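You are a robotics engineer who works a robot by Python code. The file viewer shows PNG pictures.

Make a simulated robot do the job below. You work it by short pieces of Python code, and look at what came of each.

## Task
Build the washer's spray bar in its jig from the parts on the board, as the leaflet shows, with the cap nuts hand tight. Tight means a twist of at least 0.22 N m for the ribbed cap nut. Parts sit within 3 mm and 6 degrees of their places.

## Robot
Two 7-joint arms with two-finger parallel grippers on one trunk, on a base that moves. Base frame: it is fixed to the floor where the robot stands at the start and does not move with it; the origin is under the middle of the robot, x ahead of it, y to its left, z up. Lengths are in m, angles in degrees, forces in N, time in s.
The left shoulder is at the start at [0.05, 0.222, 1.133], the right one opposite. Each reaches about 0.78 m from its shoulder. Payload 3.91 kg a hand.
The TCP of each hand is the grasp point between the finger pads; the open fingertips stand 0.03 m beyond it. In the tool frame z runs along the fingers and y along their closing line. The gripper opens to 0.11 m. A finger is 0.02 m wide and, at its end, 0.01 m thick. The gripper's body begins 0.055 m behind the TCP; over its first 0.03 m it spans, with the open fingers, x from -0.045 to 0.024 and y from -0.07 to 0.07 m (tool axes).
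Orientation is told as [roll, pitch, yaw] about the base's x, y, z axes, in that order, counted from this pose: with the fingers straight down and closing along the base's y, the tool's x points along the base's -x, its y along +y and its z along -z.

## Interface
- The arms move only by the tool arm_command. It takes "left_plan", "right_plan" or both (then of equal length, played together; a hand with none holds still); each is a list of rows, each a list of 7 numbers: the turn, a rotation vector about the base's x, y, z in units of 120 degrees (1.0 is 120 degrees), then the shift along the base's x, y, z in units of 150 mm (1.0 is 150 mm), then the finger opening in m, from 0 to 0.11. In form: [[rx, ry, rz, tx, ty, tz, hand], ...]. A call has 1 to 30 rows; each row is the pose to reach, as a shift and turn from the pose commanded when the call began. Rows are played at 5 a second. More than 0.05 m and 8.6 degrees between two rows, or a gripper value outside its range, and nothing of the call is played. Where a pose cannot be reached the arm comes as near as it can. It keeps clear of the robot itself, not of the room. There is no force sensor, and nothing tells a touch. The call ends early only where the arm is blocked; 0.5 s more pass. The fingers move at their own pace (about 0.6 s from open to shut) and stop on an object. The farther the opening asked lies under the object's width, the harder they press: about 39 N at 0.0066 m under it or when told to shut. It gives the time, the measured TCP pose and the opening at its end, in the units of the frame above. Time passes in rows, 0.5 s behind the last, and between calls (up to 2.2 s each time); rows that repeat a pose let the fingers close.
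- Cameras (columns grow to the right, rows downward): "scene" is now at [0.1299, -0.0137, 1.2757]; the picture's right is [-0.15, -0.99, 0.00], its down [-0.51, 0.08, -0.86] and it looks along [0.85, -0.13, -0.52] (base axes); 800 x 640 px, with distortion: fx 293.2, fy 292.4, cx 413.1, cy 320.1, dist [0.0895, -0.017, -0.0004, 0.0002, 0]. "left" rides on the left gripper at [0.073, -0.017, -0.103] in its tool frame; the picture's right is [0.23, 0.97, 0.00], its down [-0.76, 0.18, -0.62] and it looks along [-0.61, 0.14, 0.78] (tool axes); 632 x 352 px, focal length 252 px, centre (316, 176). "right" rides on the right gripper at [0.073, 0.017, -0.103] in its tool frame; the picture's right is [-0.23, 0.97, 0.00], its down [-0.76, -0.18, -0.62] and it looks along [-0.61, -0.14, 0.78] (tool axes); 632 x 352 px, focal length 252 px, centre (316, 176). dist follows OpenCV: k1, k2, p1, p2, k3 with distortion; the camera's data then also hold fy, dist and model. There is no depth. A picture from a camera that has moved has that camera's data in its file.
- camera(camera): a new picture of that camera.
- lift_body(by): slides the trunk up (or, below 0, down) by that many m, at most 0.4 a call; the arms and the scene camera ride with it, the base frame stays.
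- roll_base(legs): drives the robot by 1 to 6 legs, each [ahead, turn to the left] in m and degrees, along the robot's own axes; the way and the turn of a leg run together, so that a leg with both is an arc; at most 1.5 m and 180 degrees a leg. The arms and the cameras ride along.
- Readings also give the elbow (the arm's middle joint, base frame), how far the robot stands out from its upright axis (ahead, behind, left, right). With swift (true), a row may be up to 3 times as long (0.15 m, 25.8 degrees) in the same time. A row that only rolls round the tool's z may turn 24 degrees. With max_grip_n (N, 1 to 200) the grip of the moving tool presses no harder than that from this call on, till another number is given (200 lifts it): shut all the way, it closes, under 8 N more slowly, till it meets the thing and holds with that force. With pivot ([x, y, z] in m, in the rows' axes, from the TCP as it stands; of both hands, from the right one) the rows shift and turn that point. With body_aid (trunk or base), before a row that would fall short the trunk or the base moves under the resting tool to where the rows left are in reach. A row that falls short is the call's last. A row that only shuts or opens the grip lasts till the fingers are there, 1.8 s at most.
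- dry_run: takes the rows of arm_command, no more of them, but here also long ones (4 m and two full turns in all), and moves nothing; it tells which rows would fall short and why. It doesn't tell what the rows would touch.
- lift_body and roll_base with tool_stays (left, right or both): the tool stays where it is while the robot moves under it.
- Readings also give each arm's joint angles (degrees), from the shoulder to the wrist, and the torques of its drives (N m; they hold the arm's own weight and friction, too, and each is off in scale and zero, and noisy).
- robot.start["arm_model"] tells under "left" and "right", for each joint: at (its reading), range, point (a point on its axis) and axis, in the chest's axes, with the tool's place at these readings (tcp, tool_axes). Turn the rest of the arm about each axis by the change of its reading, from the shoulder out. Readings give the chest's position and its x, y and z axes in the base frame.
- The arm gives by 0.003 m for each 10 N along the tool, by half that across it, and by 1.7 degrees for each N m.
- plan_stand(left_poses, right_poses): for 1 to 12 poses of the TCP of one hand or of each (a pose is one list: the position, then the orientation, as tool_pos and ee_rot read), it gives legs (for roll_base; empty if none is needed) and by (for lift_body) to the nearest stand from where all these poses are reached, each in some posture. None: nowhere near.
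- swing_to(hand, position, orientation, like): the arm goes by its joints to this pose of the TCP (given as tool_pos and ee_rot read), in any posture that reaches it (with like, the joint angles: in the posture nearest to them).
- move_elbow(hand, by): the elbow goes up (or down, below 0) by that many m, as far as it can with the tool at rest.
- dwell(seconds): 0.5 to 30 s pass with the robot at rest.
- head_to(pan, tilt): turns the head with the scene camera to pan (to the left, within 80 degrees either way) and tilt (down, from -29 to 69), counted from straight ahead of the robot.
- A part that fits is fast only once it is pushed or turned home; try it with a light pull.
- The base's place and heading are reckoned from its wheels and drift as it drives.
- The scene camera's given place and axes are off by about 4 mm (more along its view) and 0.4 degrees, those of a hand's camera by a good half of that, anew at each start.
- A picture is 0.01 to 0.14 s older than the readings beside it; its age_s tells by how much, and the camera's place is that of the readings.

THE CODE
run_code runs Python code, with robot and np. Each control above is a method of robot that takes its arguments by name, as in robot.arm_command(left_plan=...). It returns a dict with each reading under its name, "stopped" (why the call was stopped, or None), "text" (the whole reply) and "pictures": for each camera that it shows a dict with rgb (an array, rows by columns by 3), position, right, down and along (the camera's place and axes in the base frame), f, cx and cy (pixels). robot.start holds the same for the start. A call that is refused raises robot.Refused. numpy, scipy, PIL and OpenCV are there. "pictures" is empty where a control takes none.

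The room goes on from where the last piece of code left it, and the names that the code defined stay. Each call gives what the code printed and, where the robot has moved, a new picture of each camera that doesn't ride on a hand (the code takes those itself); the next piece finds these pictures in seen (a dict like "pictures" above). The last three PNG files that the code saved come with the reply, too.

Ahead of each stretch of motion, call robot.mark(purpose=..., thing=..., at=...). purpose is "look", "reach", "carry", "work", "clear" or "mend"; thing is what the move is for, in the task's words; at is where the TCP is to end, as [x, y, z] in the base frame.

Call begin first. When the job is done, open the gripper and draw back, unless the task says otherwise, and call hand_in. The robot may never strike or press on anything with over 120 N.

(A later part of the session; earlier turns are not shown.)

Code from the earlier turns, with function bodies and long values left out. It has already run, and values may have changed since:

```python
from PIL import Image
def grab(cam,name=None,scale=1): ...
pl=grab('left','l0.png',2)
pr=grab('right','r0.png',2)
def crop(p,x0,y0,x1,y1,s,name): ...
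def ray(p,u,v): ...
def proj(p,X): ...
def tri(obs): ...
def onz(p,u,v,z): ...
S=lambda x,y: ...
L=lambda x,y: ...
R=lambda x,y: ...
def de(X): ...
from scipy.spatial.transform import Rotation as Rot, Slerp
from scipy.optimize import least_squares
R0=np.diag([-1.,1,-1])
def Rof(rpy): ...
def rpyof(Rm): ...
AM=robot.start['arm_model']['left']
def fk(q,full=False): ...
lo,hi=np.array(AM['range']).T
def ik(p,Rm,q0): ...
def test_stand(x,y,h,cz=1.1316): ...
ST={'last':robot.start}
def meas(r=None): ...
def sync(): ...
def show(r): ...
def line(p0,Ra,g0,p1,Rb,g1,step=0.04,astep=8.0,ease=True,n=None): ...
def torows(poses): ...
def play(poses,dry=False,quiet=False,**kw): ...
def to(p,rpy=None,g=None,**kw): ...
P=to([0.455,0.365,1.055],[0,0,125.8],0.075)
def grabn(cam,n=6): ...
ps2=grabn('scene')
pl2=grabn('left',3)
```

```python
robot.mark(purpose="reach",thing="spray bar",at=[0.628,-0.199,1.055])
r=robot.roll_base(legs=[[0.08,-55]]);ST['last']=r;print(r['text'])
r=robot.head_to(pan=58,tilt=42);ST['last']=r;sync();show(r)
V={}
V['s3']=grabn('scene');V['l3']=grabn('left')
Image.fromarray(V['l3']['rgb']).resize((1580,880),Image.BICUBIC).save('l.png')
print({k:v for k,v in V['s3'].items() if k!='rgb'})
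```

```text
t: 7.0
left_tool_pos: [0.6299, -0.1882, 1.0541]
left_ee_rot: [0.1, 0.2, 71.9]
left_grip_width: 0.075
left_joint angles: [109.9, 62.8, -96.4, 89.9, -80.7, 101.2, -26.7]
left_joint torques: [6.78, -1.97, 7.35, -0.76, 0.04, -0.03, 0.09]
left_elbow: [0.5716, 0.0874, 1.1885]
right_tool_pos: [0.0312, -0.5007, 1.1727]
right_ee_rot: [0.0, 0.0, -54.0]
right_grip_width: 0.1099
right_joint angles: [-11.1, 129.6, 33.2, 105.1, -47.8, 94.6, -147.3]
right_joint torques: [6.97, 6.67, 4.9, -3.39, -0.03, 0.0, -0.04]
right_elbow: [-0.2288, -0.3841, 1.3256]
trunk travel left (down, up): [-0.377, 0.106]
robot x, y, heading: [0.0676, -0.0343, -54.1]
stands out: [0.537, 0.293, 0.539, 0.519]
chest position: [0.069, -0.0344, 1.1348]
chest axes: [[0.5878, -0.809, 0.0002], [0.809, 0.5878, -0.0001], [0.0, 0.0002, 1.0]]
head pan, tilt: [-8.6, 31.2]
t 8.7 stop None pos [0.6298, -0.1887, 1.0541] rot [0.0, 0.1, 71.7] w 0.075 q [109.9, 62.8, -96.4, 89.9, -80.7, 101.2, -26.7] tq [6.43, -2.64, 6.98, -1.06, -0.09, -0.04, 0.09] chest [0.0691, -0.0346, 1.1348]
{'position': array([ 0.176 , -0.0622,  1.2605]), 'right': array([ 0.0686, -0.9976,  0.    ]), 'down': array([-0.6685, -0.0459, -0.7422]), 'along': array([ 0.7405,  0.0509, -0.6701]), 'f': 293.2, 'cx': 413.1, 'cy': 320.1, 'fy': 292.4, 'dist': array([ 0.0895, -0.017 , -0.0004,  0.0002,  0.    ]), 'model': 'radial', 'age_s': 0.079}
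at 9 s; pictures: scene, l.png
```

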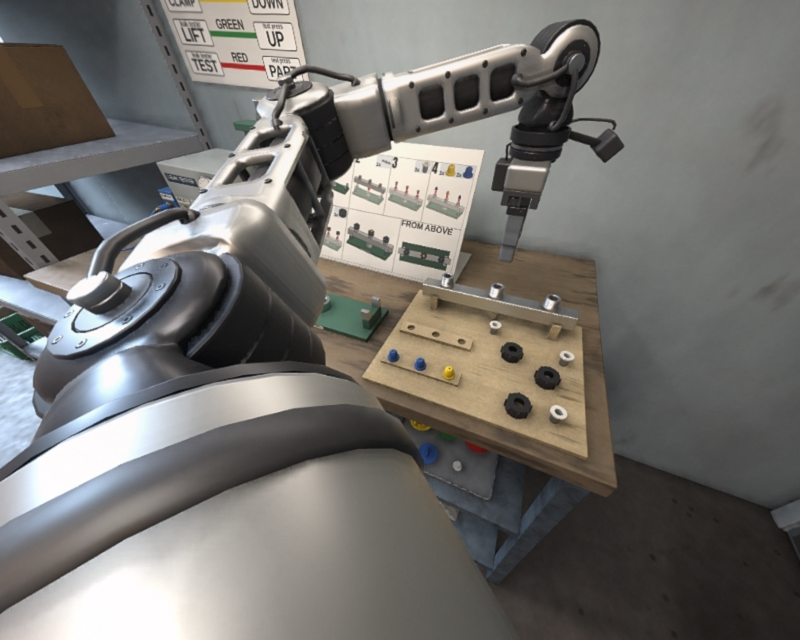

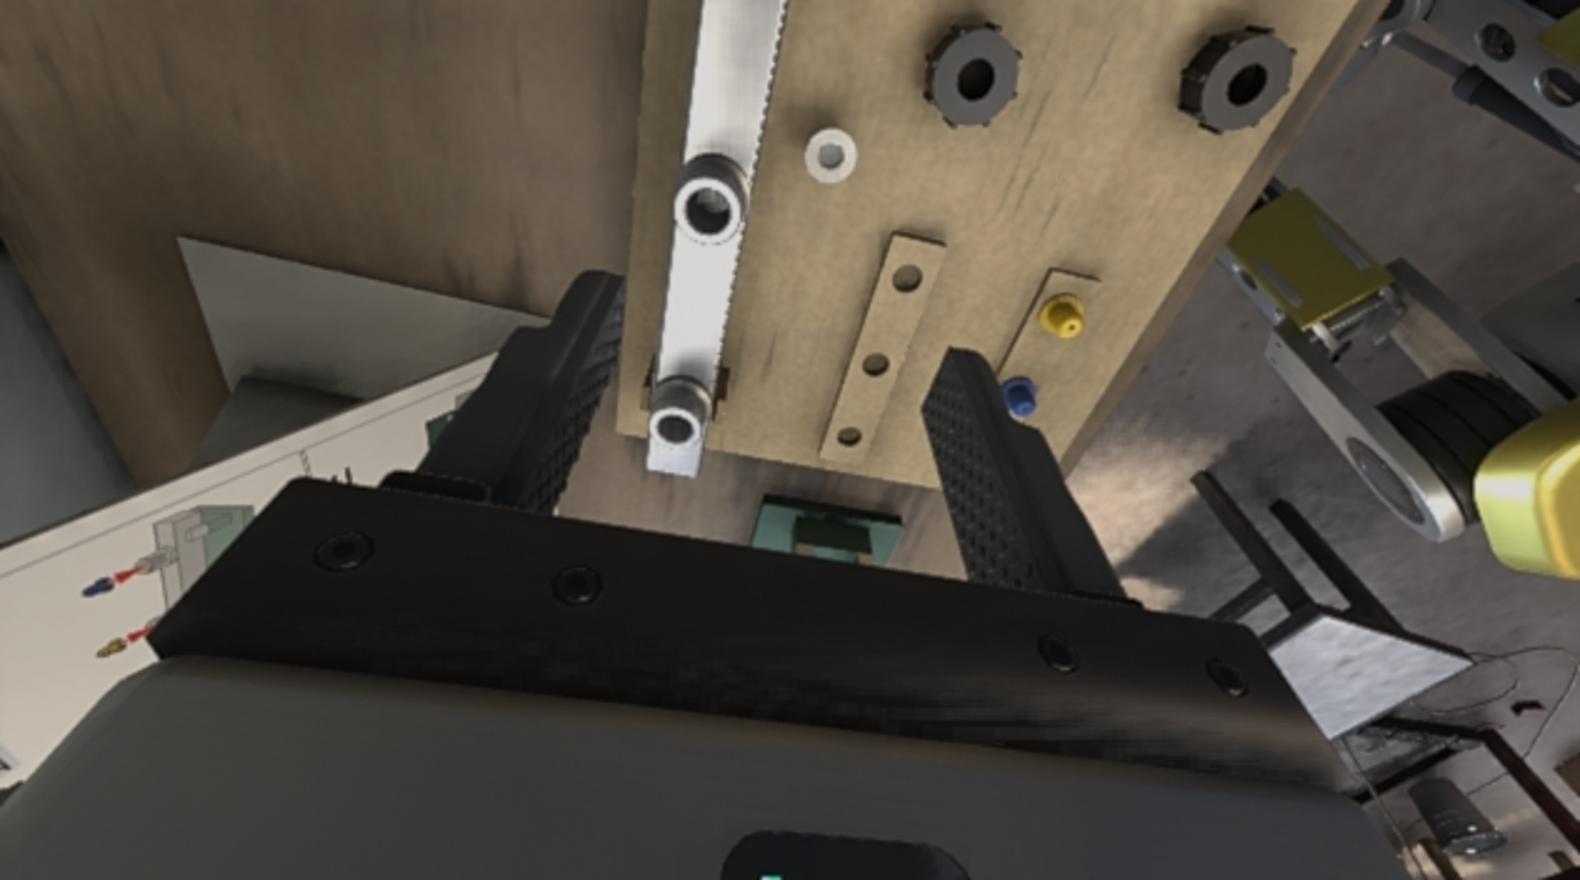

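```python
from PIL import ImageDraw
def zoom(p,x0,y0,x1,y1,s,name=None,curves=(),pts=(),grid=10,gamma=1.0):
    a=p['rgb']
    if gamma!=1: a=(255*(a/255.)**gamma).astype(np.uint8)
    im=Image.fromarray(a).crop((x0,y0,x1,y1)).resize((int((x1-x0)*s),int((y1-y0)*s)),Image.BICUBIC)
    d=ImageDraw.Draw(im);T=lambda u,v:((u-x0+.5)*s-.5,(v-y0+.5)*s-.5)
    if grid:
        for u in range(-(-x0//grid)*grid,x1,grid):
            x,_=T(u,0);d.line([(x,0),(x,7)],fill='yellow');d.text((x+2,7),str(u),fill='yellow')
        for v in range(-(-y0//grid)*grid,y1,grid):
            _,y=T(0,v);d.line([(0,y),(7,y)],fill='yellow');d.text((9,y-5),str(v),fill='yellow')
    cols=['red','cyan','magenta','lime','orange']
    for i,c in enumerate(curves):
        d.line([T(*q) for q in c],fill=cols[i%5])
    for q in pts:
        x,y=T(*q);d.line([(x-4,y),(x+4,y)],fill='red');d.line([(x,y-4),(x,y+4)],fill='red')
    if name: im.save(name)
    return im
zoom(V['s3'],350,260,610,450,6,'a.png')
zoom(V['l3'],220,0,460,200,6,'b.png')
```

```text
at 9 s; pictures: a.png, b.png
```

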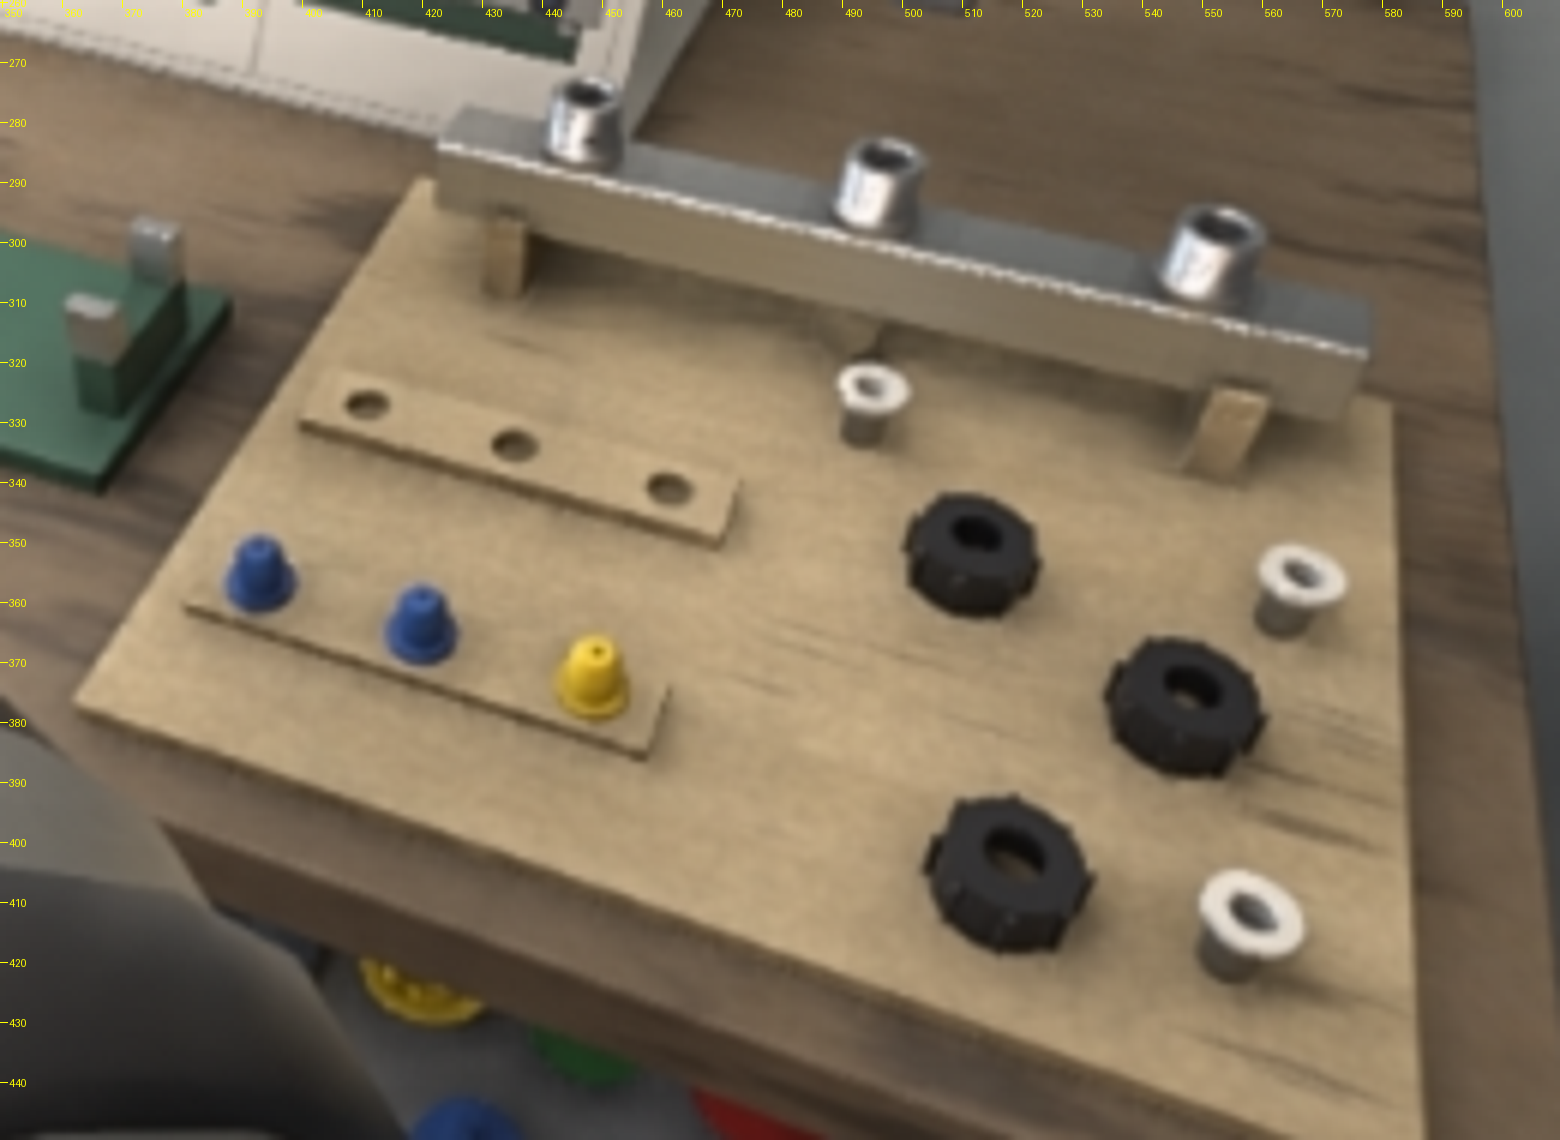

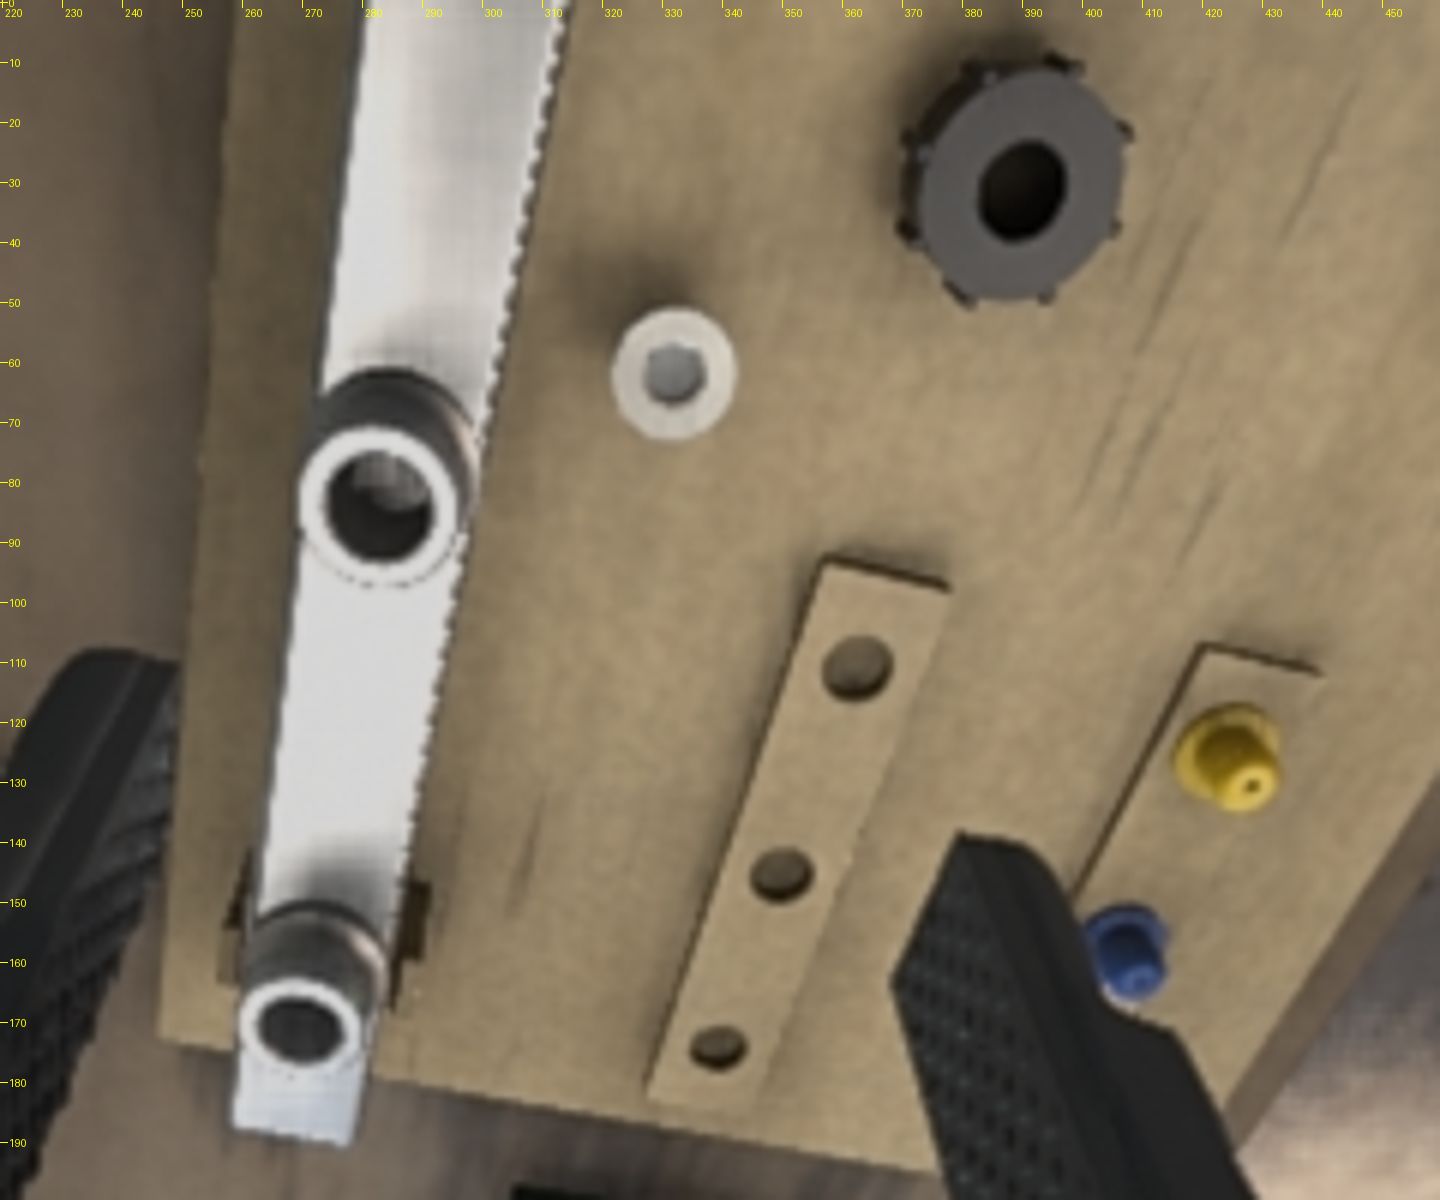

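```python
V['s0']=ps2;V['l0']=pl;V['r0']=pr
OBS={}
def add(view,x0,y0,s,d,sig=0.35):
    for k,(x,y) in d.items(): OBS[(view,k)]=(x0+(x+.5)/s-.5,y0+(y+.5)/s-.5,sig)
add('s0',210,300,4,dict(board_nl=(573,523),board_nr=(1439,673),str1=(1314,527),str2=(1289,327),str3=(1028,252),nut1=(1174,513),nut2=(1246,400),nut3=(1108,329),yel=(906,430),blue1=(791,414),blue2=(681,398),h3=(727,301),h2=(822,314),h1=(922,328),pl=(834,97),pm=(1013,114),pr=(1203,134),ring=(351,244),post_rn=(548,261),post_rf=(578,209),post_ln=(95,207),post_lf=(153,162)))
add('s3',350,260,6,dict(board_nl=(76,700),str1=(1252,913),str2=(1302,574),str3=(873,387),nut1=(1014,851),nut2=(1192,686),nut3=(976,534),yel=(598,651),blue1=(423,596),blue2=(260,545),h3=(367,404),h2=(514,444),h1=(670,488),pl=(587,93),pm=(884,157),pr=(1219,228),post_rn=(92,303),post_rf=(155,226),bar_ntl=(440,143)))
add('l3',220,0,6,dict(str3=(675,374),nut3=(1022,190),pm=(379,505),pl=(300,1029),h1=(858,668),h2=(782,875),h3=(719,1047),yel=(1253,786),blue1=(1142,980),bar_ntl=(350,1145)),0.3)
add('l3',0,0,2.5,dict(nut1=(1246,82)),0.5)
add('l0',0,0,3.3,dict(str2=(105,296),str3=(425,493),nut1=(307,95),nut2=(185,216),nut3=(348,366),yel=(605,311),blue2=(839,430),h3=(776,536),pr=(117,548),ring=(1104,690),post_rn=(934,612),post_rf=(896,664),board_nl=(961,351)),0.45)
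add('r0',290,30,4,dict(str1=(237,208),str2=(168,467),str3=(410,547),nut1=(368,212),nut2=(240,370),nut3=(354,450),yel=(629,290),blue1=(746,299),blue2=(865,314),pr=(236,679),ring=(1180,499),post_rn=(1011,470),post_rf=(946,550),board_nl=(984,173),board_nr=(141,77)))
PRE={'s0','l0','r0'}
SAMEZ=[['str1','str2','str3'],['nut1','nut2','nut3'],['yel','blue1','blue2'],['h1','h2','h3'],['pl','pm','pr'],['post_rn','post_rf','post_ln','post_lf'],['board_nl','board_nr']]
SOL={}
TOOLOBS=[]   # (view, tool-frame point, u, v, sig)
def fproj(p,X):
    X=np.atleast_2d(X)-p['position'];z=X@p['along'];x=X@p['right']/z;y=X@p['down']/z
    if 'dist' in p:
        k1,k2,p1,p2,k3=p['dist'];r2=x*x+y*y;g=1+k1*r2+k2*r2*r2
        x,y=x*g+2*p1*x*y+p2*(r2+2*x*x),y*g+p1*(r2+2*y*y)+2*p2*x*y
    return np.stack([p['f']*x+p['cx'],p.get('fy',p['f'])*y+p['cy']],1)
def corr(p,m,n=np.zeros(6),odo=None):
    Rc=np.stack([p['right'],p['down'],p['along']],1);u,_,vt=np.linalg.svd(Rc);Rc=u@vt
    pos=p['position']+Rc@m[:3]+n[:3];Rc=Rot.from_rotvec(n[3:]).as_matrix()@Rc@Rot.from_rotvec(m[3:]).as_matrix()
    if odo is not None:
        Ro=Rot.from_rotvec([0,0,odo[2]]).as_matrix();pos=Ro@pos+[odo[0],odo[1],0];Rc=Ro@Rc
    q=dict(p);q.update(position=pos,right=Rc[:,0],down=Rc[:,1],along=Rc[:,2]);return q
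def cam(v):
    return corr(V[v],SOL['m'][v[0]],SOL['n'].get(v,np.zeros(6)),SOL['odo'] if v in PRE else None)
EXTRA=[]
def BA(verbose=True):
    views=sorted({v for v,k in OBS});names=sorted({k for v,k in OBS})
    X0=[]
    for k in names:
        o=[(V[v],*OBS[(v,kk)][:2]) for v,kk in OBS if kk==k]
        X0.append(SOL['X'][k] if k in SOL.get('X',{}) else tri(o)[0] if len(o)>1 else onz(*o[0],0.9))
    X0=np.array(X0);nv=len(views)
    sm={'s':np.r_[.003,.003,.005,[np.radians(.4)]*3],'l':np.r_[.002,.002,.003,[np.radians(.25)]*3],'r':np.r_[.002,.002,.003,[np.radians(.25)]*3]}
    sn=np.r_[[.0004]*3,[np.radians(.1)]*3];so=np.r_[.004,.004,np.radians(1)]
    byv={v:([names.index(k) for vv,k in OBS if vv==v],np.array([OBS[(vv,k)] for vv,k in OBS if vv==v])) for v in views}
    def un(x):
        m={c:x[i*6:i*6+6]*sm[c] for i,c in enumerate('slr')};odo=x[18:21]*so
        n={v:x[21+i*6:27+i*6]*sn for i,v in enumerate(views)};X=X0+x[21+6*nv:].reshape(-1,3)*1e-3
        return m,odo,n,X
    def f(x):
        m,odo,n,X=un(x);res=[x[:21+6*nv]]
        for v in views:
            idx,o=byv[v];c=corr(V[v],m[v[0]],n[v],odo if v in PRE else None)
            res.append(((fproj(c,X[idx])-o[:,:2])/o[:,2:]).ravel())
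        for g in SAMEZ:
            z=np.array([X[names.index(k),2] for k in g if k in names])
            if len(z)>1: res.append((z-z.mean())/0.0002)
        Xd=dict(zip(names,X))
        for e in EXTRA: res.append(np.atleast_1d(e(Xd,m)))
        return np.concatenate(res)
    s=least_squares(f,np.zeros(21+6*nv+3*len(names)),loss='soft_l1',f_scale=2.5)
    m,odo,n,X=un(s.x);SOL.update(m=m,odo=odo,n=n,X=dict(zip(names,X)))
    C=np.linalg.pinv(s.jac.T@s.jac);sd=np.sqrt(np.diag(C));SOL['sd']=dict(zip(names,sd[21+6*nv:].reshape(-1,3)))
    if verbose:
        print('cost',2*s.cost,'n',len(s.fun)-len(s.x))
        for i,c in enumerate('slr'): print(c,m[c][:3]*1000,np.degrees(m[c][3:]),'sd',(sd[i*6:i*6+6]*sm[c])[:3]*1000)
        print('odo',odo[:2]*1000,np.degrees(odo[2]))
        for k in names:
            if verbose is True or k in verbose: print(k,SOL['X'][k],np.round(SOL['sd'][k],1),{v:np.round(fproj(cam(v),SOL['X'][k])[0]-OBS[(v,kk)][:2],1).tolist() for v,kk in OBS if kk==k})
BA()
X=SOL['X'];d=X['pl']-X['pr'];print(np.linalg.norm(d),np.degrees(np.arctan2(d[1],d[0])))
```

```text
cost 48.895472253148434 n 112
s [-1.2253 -0.1774  0.3534] [ 0.2934  0.2259 -0.1707] sd [1.841  2.0699 2.0965]
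l [ 0.027  -0.74   -1.0699] [0.1811 0.1761 0.0461] sd [1.3591 1.5029 1.798 ]
r [-0.2015  0.6263  0.8925] [-0.1804  0.1019  0.1865] sd [1.6334 1.5949 2.0442]
odo [-0.6591 -0.7173] 1.2152485610976533
bar_ntl [ 0.6932 -0.0479  0.9044] [1.4 1.4 2.5] {'s3': [-0.2, -0.3], 'l3': [0.1, -0.1]}
blue1 [ 0.5105 -0.0526  0.8716] [1.4 1.3 2.4] {'s0': [0.2, 0.2], 's3': [0.2, 0.1], 'l3': [0.1, 0.1], 'r0': [0.3, 0.5]}
blue2 [ 0.5271 -0.0026  0.8716] [1.4 1.3 2.4] {'s0': [-0.3, 0.0], 's3': [-0.2, -0.1], 'l0': [-0.8, -0.2], 'r0': [0.1, 0.1]}
board_nl [0.4859 0.0463 0.8467] [1.6 1.4 2.5] {'s0': [-0.2, -0.3], 's3': [0.1, -0.1], 'l0': [0.1, -0.2], 'r0': [-0.2, -0.1]}
board_nr [ 0.3785 -0.2852  0.8467] [1.8 1.7 2.5] {'s0': [0.0, -0.0], 'r0': [0.0, -0.0]}
h1 [ 0.5757 -0.1282  0.8554] [1.3 1.3 2.5] {'s0': [0.1, -0.0], 's3': [-0.1, -0.0], 'l3': [0.0, 0.0]}
h2 [ 0.592  -0.0784  0.8554] [1.3 1.3 2.5] {'s0': [0.2, 0.1], 's3': [0.0, 0.0], 'l3': [-0.1, 0.1]}
h3 [ 0.608  -0.0293  0.8554] [1.3 1.3 2.5] {'s0': [0.0, 0.3], 's3': [0.2, -0.1], 'l3': [-0.0, 0.1], 'l0': [0.2, 0.0]}
nut1 [ 0.4419 -0.2055  0.8666] [1.5 1.4 2.3] {'s0': [0.2, 0.5], 's3': [0.0, 0.2], 'l3': [0.3, 0.4], 'l0': [-0.1, 1.0], 'r0': [-0.1, 0.2]}
nut2 [ 0.4995 -0.2641  0.8666] [1.5 1.5 2.3] {'s0': [0.2, -0.1], 's3': [-0.1, -0.1], 'l0': [-0.1, 0.2], 'r0': [0.1, -0.2]}
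nut3 [ 0.5522 -0.2168  0.8666] [1.4 1.4 2.3] {'s0': [-0.2, -0.0], 's3': [0.1, 0.0], 'l3': [0.0, -0.1], 'l0': [0.1, -0.1], 'r0': [0.2, 0.0]}
pl [ 0.6911 -0.0978  0.9279] [1.3 1.3 2.3] {'s0': [-0.1, -0.1], 's3': [-0.1, 0.1], 'l3': [-0.0, -0.1]}
pm [ 0.6597 -0.1935  0.9279] [1.3 1.3 2.3] {'s0': [0.0, 0.2], 's3': [0.2, 0.1], 'l3': [-0.1, 0.1]}
post_lf [0.7165 0.2759 0.8988] [2.8 2.4 2.5] {'s0': [0.0, 0.0]}
post_ln [0.6774 0.2905 0.8988] [2.7 2.4 2.5] {'s0': [0.0, -0.0]}
post_rf [0.6435 0.0454 0.8987] [1.7 1.4 2.5] {'s0': [0.2, -0.4], 's3': [0.0, 0.2], 'l0': [-0.1, 0.2], 'r0': [0.2, -0.2]}
post_rn [0.6018 0.059  0.8988] [1.6 1.4 2.5] {'s0': [-0.1, -0.3], 's3': [-0.1, 0.2], 'l0': [0.2, -0.1], 'r0': [-0.3, -0.1]}
pr [ 0.6285 -0.2885  0.9278] [1.6 1.6 2.3] {'s0': [-0.1, 0.1], 's3': [0.2, 0.0], 'l0': [-0.2, 0.2], 'r0': [0.3, -0.0]}
ring [0.6578 0.1666 0.8749] [2.2 1.9 2.9] {'s0': [0.2, 0.4], 'l0': [0.0, 0.1], 'r0': [0.1, 0.3]}
str1 [ 0.4275 -0.257   0.8705] [1.6 1.6 2.4] {'s0': [-0.2, -0.0], 's3': [-0.0, -0.0], 'r0': [-0.2, -0.1]}
str2 [ 0.5404 -0.3041  0.8705] [1.6 1.6 2.4] {'s0': [-0.1, -0.3], 's3': [-0.1, -0.1], 'l0': [-0.0, -0.4], 'r0': [-0.1, -0.0]}
str3 [ 0.6121 -0.1937  0.8705] [1.3 1.3 2.4] {'s0': [0.1, -0.4], 's3': [-0.1, -0.0], 'l3': [0.0, -0.0], 'l0': [0.3, -0.2], 'r0': [-0.1, -0.0]}
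yel [ 0.4947 -0.102   0.8717] [1.4 1.3 2.3] {'s0': [-0.2, 0.1], 's3': [-0.0, -0.3], 'l3': [-0.1, -0.2], 'l0': [0.4, -0.4], 'r0': [-0.2, -0.1]}
0.2006678530806787 71.80151282722481
at 9 s; pictures: none, as the robot has not moved
```

```python
# hand camera in tool frame
pt,Rt=meas()
c=V['l3'];print(Rt.T@(c['position']-pt),Rt.T@c['right'],Rt.T@c['down'],Rt.T@c['along'])
CT=dict(position=np.array([0.073,-0.017,-0.103]),right=Rt.T@c['right'],down=Rt.T@c['down'],along=Rt.T@c['along'],f=252.,cx=316.,cy=176.)
def fing(c,w):
    return [fproj(c,np.array([[.01,s*w/2,0],[.01,s*w/2,.03],[-.01,s*w/2,.03],[-.01,s*w/2,0]])) for s in(-1,1)]
ct=corr(CT,SOL['m']['l'])
zoom(V['l3'],190,90,440,240,6,'a.png',curves=fing(ct,0.075),gamma=0.55)
th=np.radians(71.8-90); D=np.array([np.cos(th),np.sin(th),0]); E=np.array([-np.sin(th),np.cos(th),0]);Z=np.array([0,0,1.])
def circ(c,r,n=48,ax=(D,E)):
    a=np.linspace(0,2*np.pi,n+1);return np.array(c)+r*(np.outer(np.cos(a),ax[0])+np.outer(np.sin(a),ax[1]))
def rect(c,a,b): return np.array([c+s*a*D+t*b*E for s,t in[(1,1),(1,-1),(-1,-1),(-1,1),(1,1)]])
pm=X['pm']
mod=[rect(pm-0.023*Z,.013,.145),rect(pm-0.049*Z,.013,.145)]+[circ(X[k],r) for k in('pl','pm','pr') for r in(.012,.008)]
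zoom(V['s3'],410,260,600,350,8,'b.png',curves=[fproj(cam('s3'),m) for m in mod])
zoom(V['l3'],240,0,340,200,6,'c.png',curves=[fproj(cam('l3'),m) for m in mod])
```

```text
[ 0.0736 -0.019  -0.1027] [ 0.2295  0.9733 -0.0016] [-0.7624  0.1788 -0.6219] [-0.605   0.144   0.7831]
at 9 s; pictures: a.png, b.png, c.png
```

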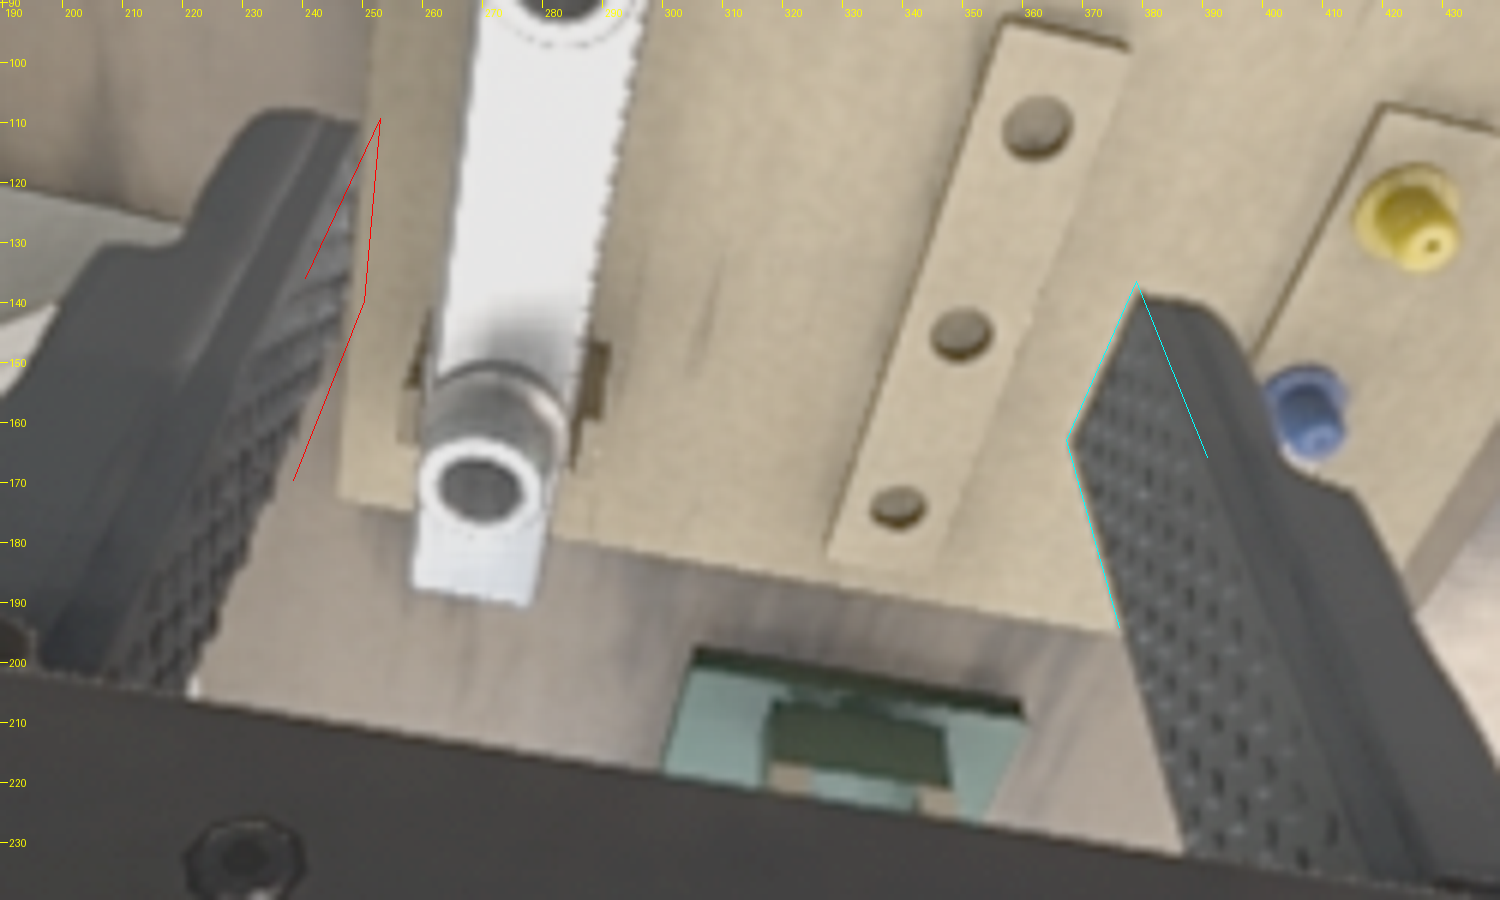

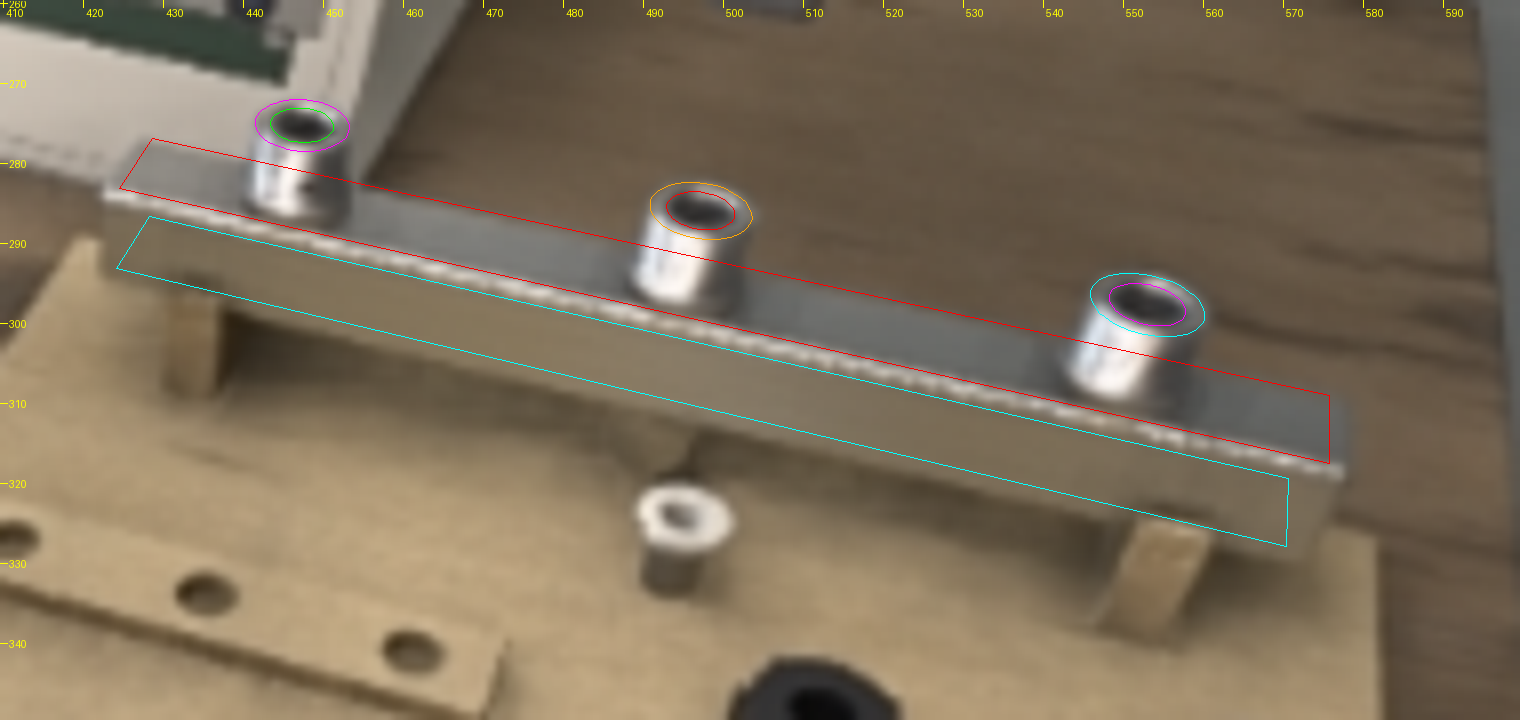

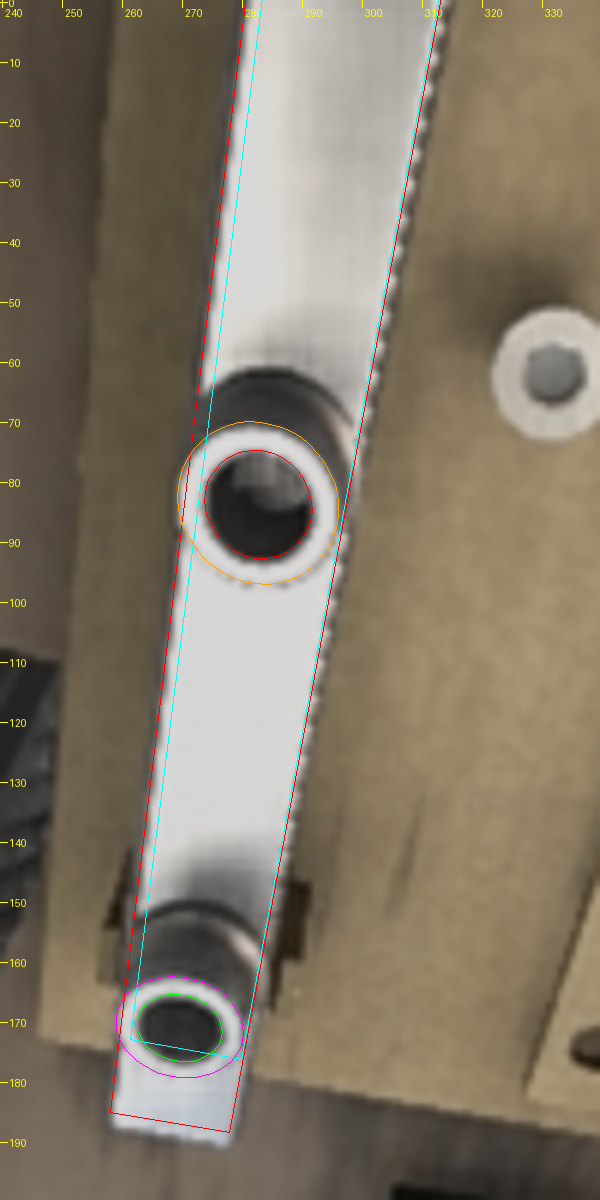

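```python
r=robot.camera(camera='left');print(r.keys());print(r['text'])
for i in range(3):
    r=robot.camera(camera='left');c=r['pictures']['left'];print(c['position'],c['along'],r.get('left_tool_pos'),r.get('left_ee_rot'))
for c,rr in((pl,robot.start),):
    pt,Rt=meas(rr);print(Rt.T@(c['position']-pt),Rt.T@c['right'],Rt.T@c['down'],Rt.T@c['along'])
```

```text
dict_keys(['stopped', 'text', 'taken', 'pictures'])
taken
[ 0.6248 -0.2644  1.1569] [ 0.0528  0.6183 -0.7842] None None
[ 0.6248 -0.2644  1.1569] [ 0.0528  0.6183 -0.7842] None None
[ 0.6248 -0.2644  1.1569] [ 0.0528  0.6183 -0.7842] None None
[ 0.071  -0.0173 -0.1022] [ 0.2287  0.9735 -0.0009] [-0.763   0.1786 -0.6213] [-0.6046  0.1427  0.7837]
at 9 s; pictures: none, as the robot has not moved
```

```python
TP={}
def snap(name,scene=False):
    V['l'+name]=grabn('left',4);TP['l'+name]=dict(cmd=(ST['p'].copy(),ST['R'].copy()),meas=meas(),w=ST['last']['left_grip_width'])
    c=V['l'+name]
    for k in('cmd','meas'):
        pt,Rt=TP['l'+name][k];print(k,'cam in tool',Rt.T@(c['position']-pt),Rt.T@c['right'],Rt.T@c['along'])
    if scene: V['s'+name]=grabn('scene',4)
pt,Rt=np.array([0.454,0.3646,1.0551]),Rof([0.1,0.1,126.0]);print(Rt.T@(pl2['position']-pt))
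robot.mark(purpose="reach",thing="spray bar",at=[0.660,-0.1935,0.913])
r=play(to([0.6597,-0.1935,0.965],[0,0,71.8],0.055))
snap('4',True)
zoom(V['l4'],140,0,540,240,4,'a.png',gamma=0.8,grid=20,pts=[fproj(cam('l4'),X[k])[0] for k in X])
```

```text
[ 0.0735 -0.0185 -0.1021]
t 10.0 stop None pos [0.6611, -0.1938, 0.9652] rot [0.4, 0.1, 71.8] w 0.0552 q [99.2, 62.7, -99.1, 85.3, -85.5, 89.6, -32.0] tq [6.74, -0.47, 6.8, -0.55, -0.13, -0.09, 0.17] chest [0.069, -0.0345, 1.1348]
cmd cam in tool [ 0.0723 -0.0202 -0.1032] [ 0.2273  0.9738 -0.0033] [-0.6085  0.1446  0.7803]
meas cam in tool [ 0.0726 -0.0181 -0.103 ] [0.2273 0.9738 0.0039] [-0.6098  0.1391  0.7802]
at 10 s; pictures: scene, a.png
```

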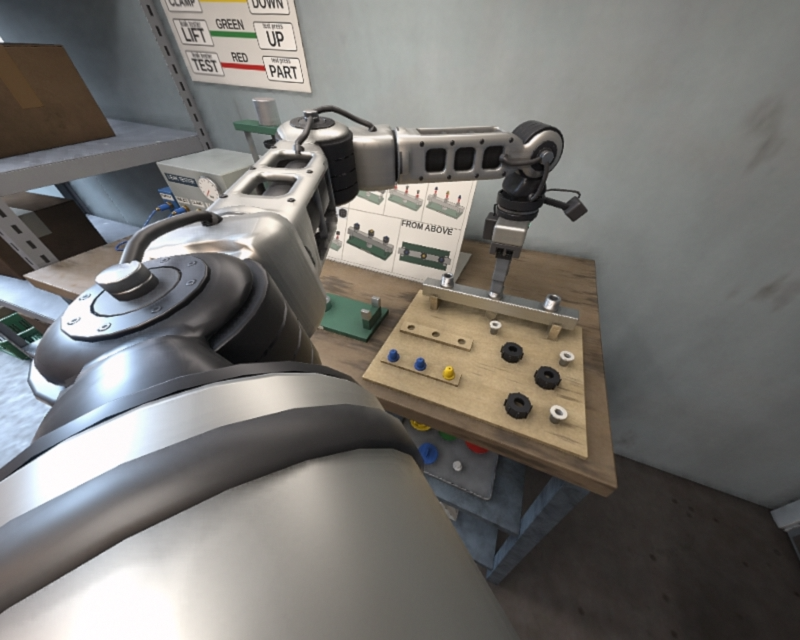

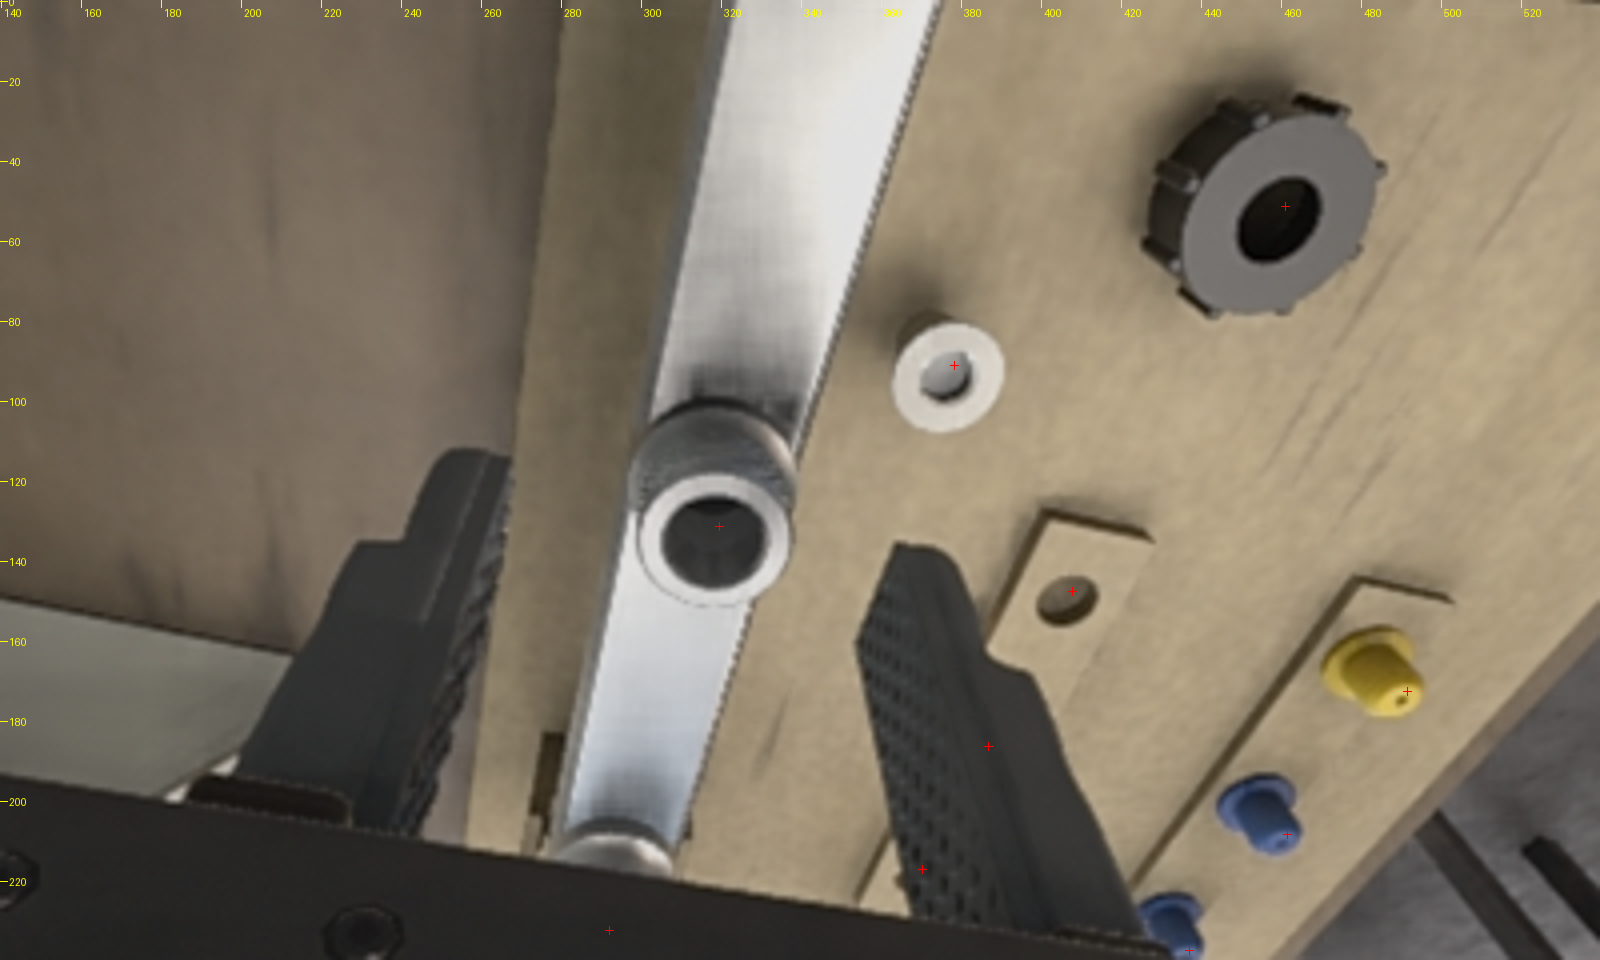

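```python
def ortho(M): u,_,vt=np.linalg.svd(M);return u@vt
CTR=ortho(np.array([[0.2285,0.9735,0.0],[-0.7615,0.1787,-0.623],[-0.6065,0.1424,0.7822]]).T);CTP=np.array([0.0728,-0.0176,-0.1027])
CT=dict(position=CTP,right=CTR[:,0],down=CTR[:,1],along=CTR[:,2],f=252.,cx=316.,cy=176.)
def fuse(name,pt,Rt):
    c=V[name]
    if 'raw' not in c: c['raw']={k:c[k] for k in('position','right','down','along')}
    w=c['raw'];Rc=ortho(np.stack([w['right'],w['down'],w['along']],1));R2=Rc@CTR.T;p2=w['position']-R2@CTP
    Rf=ortho(R2+Rt);pc=(w['position']+pt+Rf@CTP)/2;Rc=Rf@CTR
    c.update(position=pc,right=Rc[:,0],down=Rc[:,1],along=Rc[:,2]);c['tool']=(pc-Rf@CTP,Rf)
fuse('l0',*meas(robot.start));fuse('l3',np.array([0.62985,-0.18845,1.0541]),Rof([0.05,0.15,71.8]));fuse('l4',*TP['l4']['meas'])
add('l4',140,0,4,dict(pm=(714,541),str3=(947,377),nut3=(1279,220),h1=(1067,601),yel=(1401,700),blue1=(1281,840)),0.35)
FING=[(0.075,1,1,379.6,138.6),(0.075,1,-1,367.9,163.3),(0.075,-1,1,249.6,109.9),(0.0552,1,1,363.6,135.1),(0.0552,1,-1,353.4,160.6),(0.0552,-1,1,267.9,113.9)]
FG={}
def fing_res(Xd,m):
    c=corr(CT,m['l']);F=np.array(FING)
    def g(a): return ((fproj(c,np.stack([F[:,2]*(.01+a[0]),F[:,1]*(F[:,0]/2+a[1]),np.full(len(F),.03+a[2])],1))-F[:,3:])/0.5).ravel()
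    r0=g(np.zeros(3));J=np.stack([(g(np.eye(3)[i]*1e-3)-r0) for i in range(3)],1)
    A=np.r_[J,np.diag([1/.8,1/1.,1/.5])];b=np.r_[r0,0,0,0];a=-np.linalg.lstsq(A,b,rcond=None)[0];FG['a']=a;FG['r']=A@a+b
    return A@a+b
EXTRA[:]=[fing_res,lambda Xd,m:(np.array([np.linalg.norm(Xd['pl']-Xd['pm']),np.linalg.norm(Xd['pr']-Xd['pm'])])-0.1)/0.0002]
BA();X=SOL['X'];print(FG);print({k:(np.round(v[:3]*1000,1),np.round(np.degrees(v[3:]),2)) for k,v in SOL['n'].items()})
print(V['l4']['tool'][0],rpyof(V['l4']['tool'][1]))
```

```text
cost 59.893641380843356 n 141
s [-1.6037  0.5167  0.2576] [ 0.2764  0.1463 -0.2208] sd [1.7027 1.8247 1.5099]
l [ 1.4276 -1.3914 -0.2641] [ 0.1619  0.2514 -0.0628] sd [0.3715 0.5374 1.4973]
r [0.8015 0.1593 1.3371] [-0.1505  0.1848  0.1208] sd [1.3799 1.4778 1.7918]
odo [-1.0617 -1.1672] 1.1959245423929041
bar_ntl [ 0.6912 -0.0469  0.9046] [0.8 1.2 1.7] {'s3': [-0.2, -0.3], 'l3': [0.1, -0.2]}
blue1 [ 0.5092 -0.0519  0.8715] [0.7 1.  1.5] {'s0': [0.2, 0.2], 's3': [0.3, 0.1], 'l3': [-0.0, 0.1], 'r0': [0.2, 0.5], 'l4': [0.1, 0.3]}
blue2 [ 0.5257 -0.0019  0.8716] [0.9 1.  1.5] {'s0': [-0.3, 0.0], 's3': [-0.2, -0.1], 'l0': [-0.8, -0.2], 'r0': [0.1, 0.1]}
board_nl [0.4845 0.0469 0.8468] [1.  1.1 1.7] {'s0': [-0.2, -0.3], 's3': [0.1, -0.0], 'l0': [0.1, -0.2], 'r0': [-0.2, -0.2]}
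board_nr [ 0.3777 -0.2842  0.8468] [1.  1.2 1.7] {'s0': [0.0, -0.0], 'r0': [0.0, -0.0]}
h1 [ 0.5742 -0.1271  0.8556] [0.6 0.9 1.5] {'s0': [0.1, -0.1], 's3': [-0.1, -0.0], 'l3': [0.0, 0.1], 'l4': [-0.0, -0.0]}
h2 [ 0.5904 -0.0775  0.8556] [0.7 1.  1.5] {'s0': [0.2, 0.1], 's3': [0.0, 0.0], 'l3': [-0.1, 0.1]}
h3 [ 0.6063 -0.0284  0.8556] [0.7 1.  1.5] {'s0': [0.0, 0.3], 's3': [0.2, -0.1], 'l3': [-0.1, 0.1], 'l0': [0.1, -0.0]}
nut1 [ 0.441  -0.2046  0.8666] [0.8 0.9 1.4] {'s0': [0.1, 0.4], 's3': [0.0, 0.2], 'l3': [0.4, 0.4], 'l0': [-0.1, 1.1], 'r0': [-0.1, 0.2]}
nut2 [ 0.4985 -0.263   0.8666] [0.8 1.  1.5] {'s0': [0.2, -0.1], 's3': [-0.1, -0.1], 'l0': [-0.1, 0.2], 'r0': [0.1, -0.2]}
nut3 [ 0.5509 -0.2156  0.8667] [0.6 0.9 1.4] {'s0': [-0.2, -0.0], 's3': [0.0, 0.0], 'l3': [0.1, -0.1], 'l0': [0.2, -0.1], 'r0': [0.3, -0.0], 'l4': [-0.1, -0.1]}
pl [ 0.6891 -0.0969  0.928 ] [0.6 0.9 1.5] {'s0': [0.1, -0.1], 's3': [0.0, 0.1], 'l3': [0.0, -0.2]}
pm [ 0.6582 -0.1921  0.9279] [0.4 0.9 1.5] {'s0': [-0.0, 0.2], 's3': [0.2, 0.1], 'l3': [-0.1, 0.3], 'l4': [0.0, -0.1]}
post_lf [0.7144 0.2766 0.8987] [2.6 1.9 1.7] {'s0': [0.0, -0.0]}
post_ln [0.6754 0.2911 0.8987] [2.5 1.9 1.7] {'s0': [0.0, -0.0]}
post_rf [0.6418 0.0462 0.8987] [1.3 1.1 1.7] {'s0': [0.2, -0.4], 's3': [0.0, 0.2], 'l0': [-0.1, 0.2], 'r0': [0.2, -0.2]}
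post_rn [0.6001 0.0598 0.8988] [1.3 1.1 1.7] {'s0': [-0.2, -0.3], 's3': [-0.1, 0.2], 'l0': [0.2, -0.1], 'r0': [-0.3, -0.1]}
pr [ 0.6271 -0.2871  0.9279] [1.  0.9 1.5] {'s0': [-0.1, 0.1], 's3': [0.3, 0.0], 'l0': [-0.2, 0.2], 'r0': [0.3, 0.0]}
ring [0.6559 0.1673 0.8749] [1.9 1.5 2.1] {'s0': [0.1, 0.4], 'l0': [-0.0, 0.1], 'r0': [0.1, 0.3]}
str1 [ 0.4266 -0.256   0.8705] [0.8 1.  1.5] {'s0': [-0.2, -0.0], 's3': [-0.0, -0.0], 'r0': [-0.2, -0.1]}
str2 [ 0.5394 -0.3029  0.8704] [0.8 1.  1.5] {'s0': [-0.1, -0.3], 's3': [-0.1, -0.1], 'l0': [0.0, -0.5], 'r0': [-0.1, -0.0]}
str3 [ 0.6108 -0.1926  0.8705] [0.5 0.8 1.5] {'s0': [0.1, -0.4], 's3': [-0.2, -0.0], 'l3': [-0.1, -0.1], 'l0': [0.3, -0.2], 'r0': [-0.1, -0.0], 'l4': [0.2, 0.0]}
yel [ 0.4934 -0.1011  0.8717] [0.7 0.9 1.5] {'s0': [-0.2, 0.2], 's3': [-0.0, -0.2], 'l3': [-0.1, -0.1], 'l0': [0.3, -0.5], 'r0': [-0.2, -0.2], 'l4': [-0.1, -0.1]}
{'a': array([-0.4808,  0.7992, -0.0785]), 'r': array([-0.3646, -0.7908,  0.3014,  0.3373,  0.3951,  0.6233,  0.321 , -0.5532,  0.0215, -0.0863, -0.381 ,  0.3595, -0.601 ,  0.7992, -0.1571])}
{'l0': (array([-0.1, -0.1, -0.1]), array([-0.03,  0.05,  0.01])), 'l3': (array([0.2, 0.2, 0.2]), array([ 0.04,  0.  , -0.06])), 'l4': (array([-0.2, -0.2, -0. ]), array([-0.  ,  0.03,  0.02])), 'r0': (array([ 0.,  0., -0.]), array([ 0.03, -0.03,  0.  ])), 's0': (array([0., 0., 0.]), array([ 0.  , -0.02, -0.  ])), 's3': (array([-0., -0., -0.]), array([-0.02, -0.  ,  0.01]))}
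[ 0.6615 -0.1937  0.9654] [ 0.3103 -0.0141 71.7638]
at 10 s; pictures: none, as the robot has not moved
```

```python
def snap(name,scene=False):
    V['l'+name]=grabn('left',4);fuse('l'+name,*meas());V['l'+name]['w']=ST['last']['left_grip_width']
    p,Rm=V['l'+name]['tool'];print('fused',p,rpyof(Rm),'cmd',ST['p'],rpyof(ST['R']))
    if scene: V['s'+name]=grabn('scene',4)
def toolof(v):
    p,Rm=V[v]['tool'];n=SOL['n'].get(v,np.zeros(6));Rn=Rot.from_rotvec(n[3:]).as_matrix()@Rm
    return p+Rm@CTP+n[:3]-Rn@CTP,Rn
def rebase(v): ST['p'],ST['R']=toolof(v)
rebase('l4')
P=to([0.6582,-0.1921,0.914],[0,0,71.9],0.05,step=0.02)
P+=[(P[-1][0],P[-1][1],0.0)]
r=play(P)
snap('5',True)
zoom(V['l5'],140,0,540,240,4,'a.png',gamma=0.8,grid=20,pts=[fproj(cam('l5'),X[k])[0] for k in X])
```

```text
t 11.6 stop None pos [0.6565, -0.1924, 0.9135] rot [-0.1, 0.2, 72.3] w 0.0297 q [93.3, 63.3, -100.4, 86.7, -88.1, 82.4, -30.6] tq [6.56, -0.28, 7.22, -0.9, 0.04, 0.03, -0.06] chest [0.069, -0.0346, 1.1349]
fused [ 0.6578 -0.1925  0.9135] [-0.1447  0.2243 72.2712] cmd [ 0.6582 -0.1921  0.914 ] [ 0.   0.  71.9]
at 12 s; pictures: scene, a.png
```

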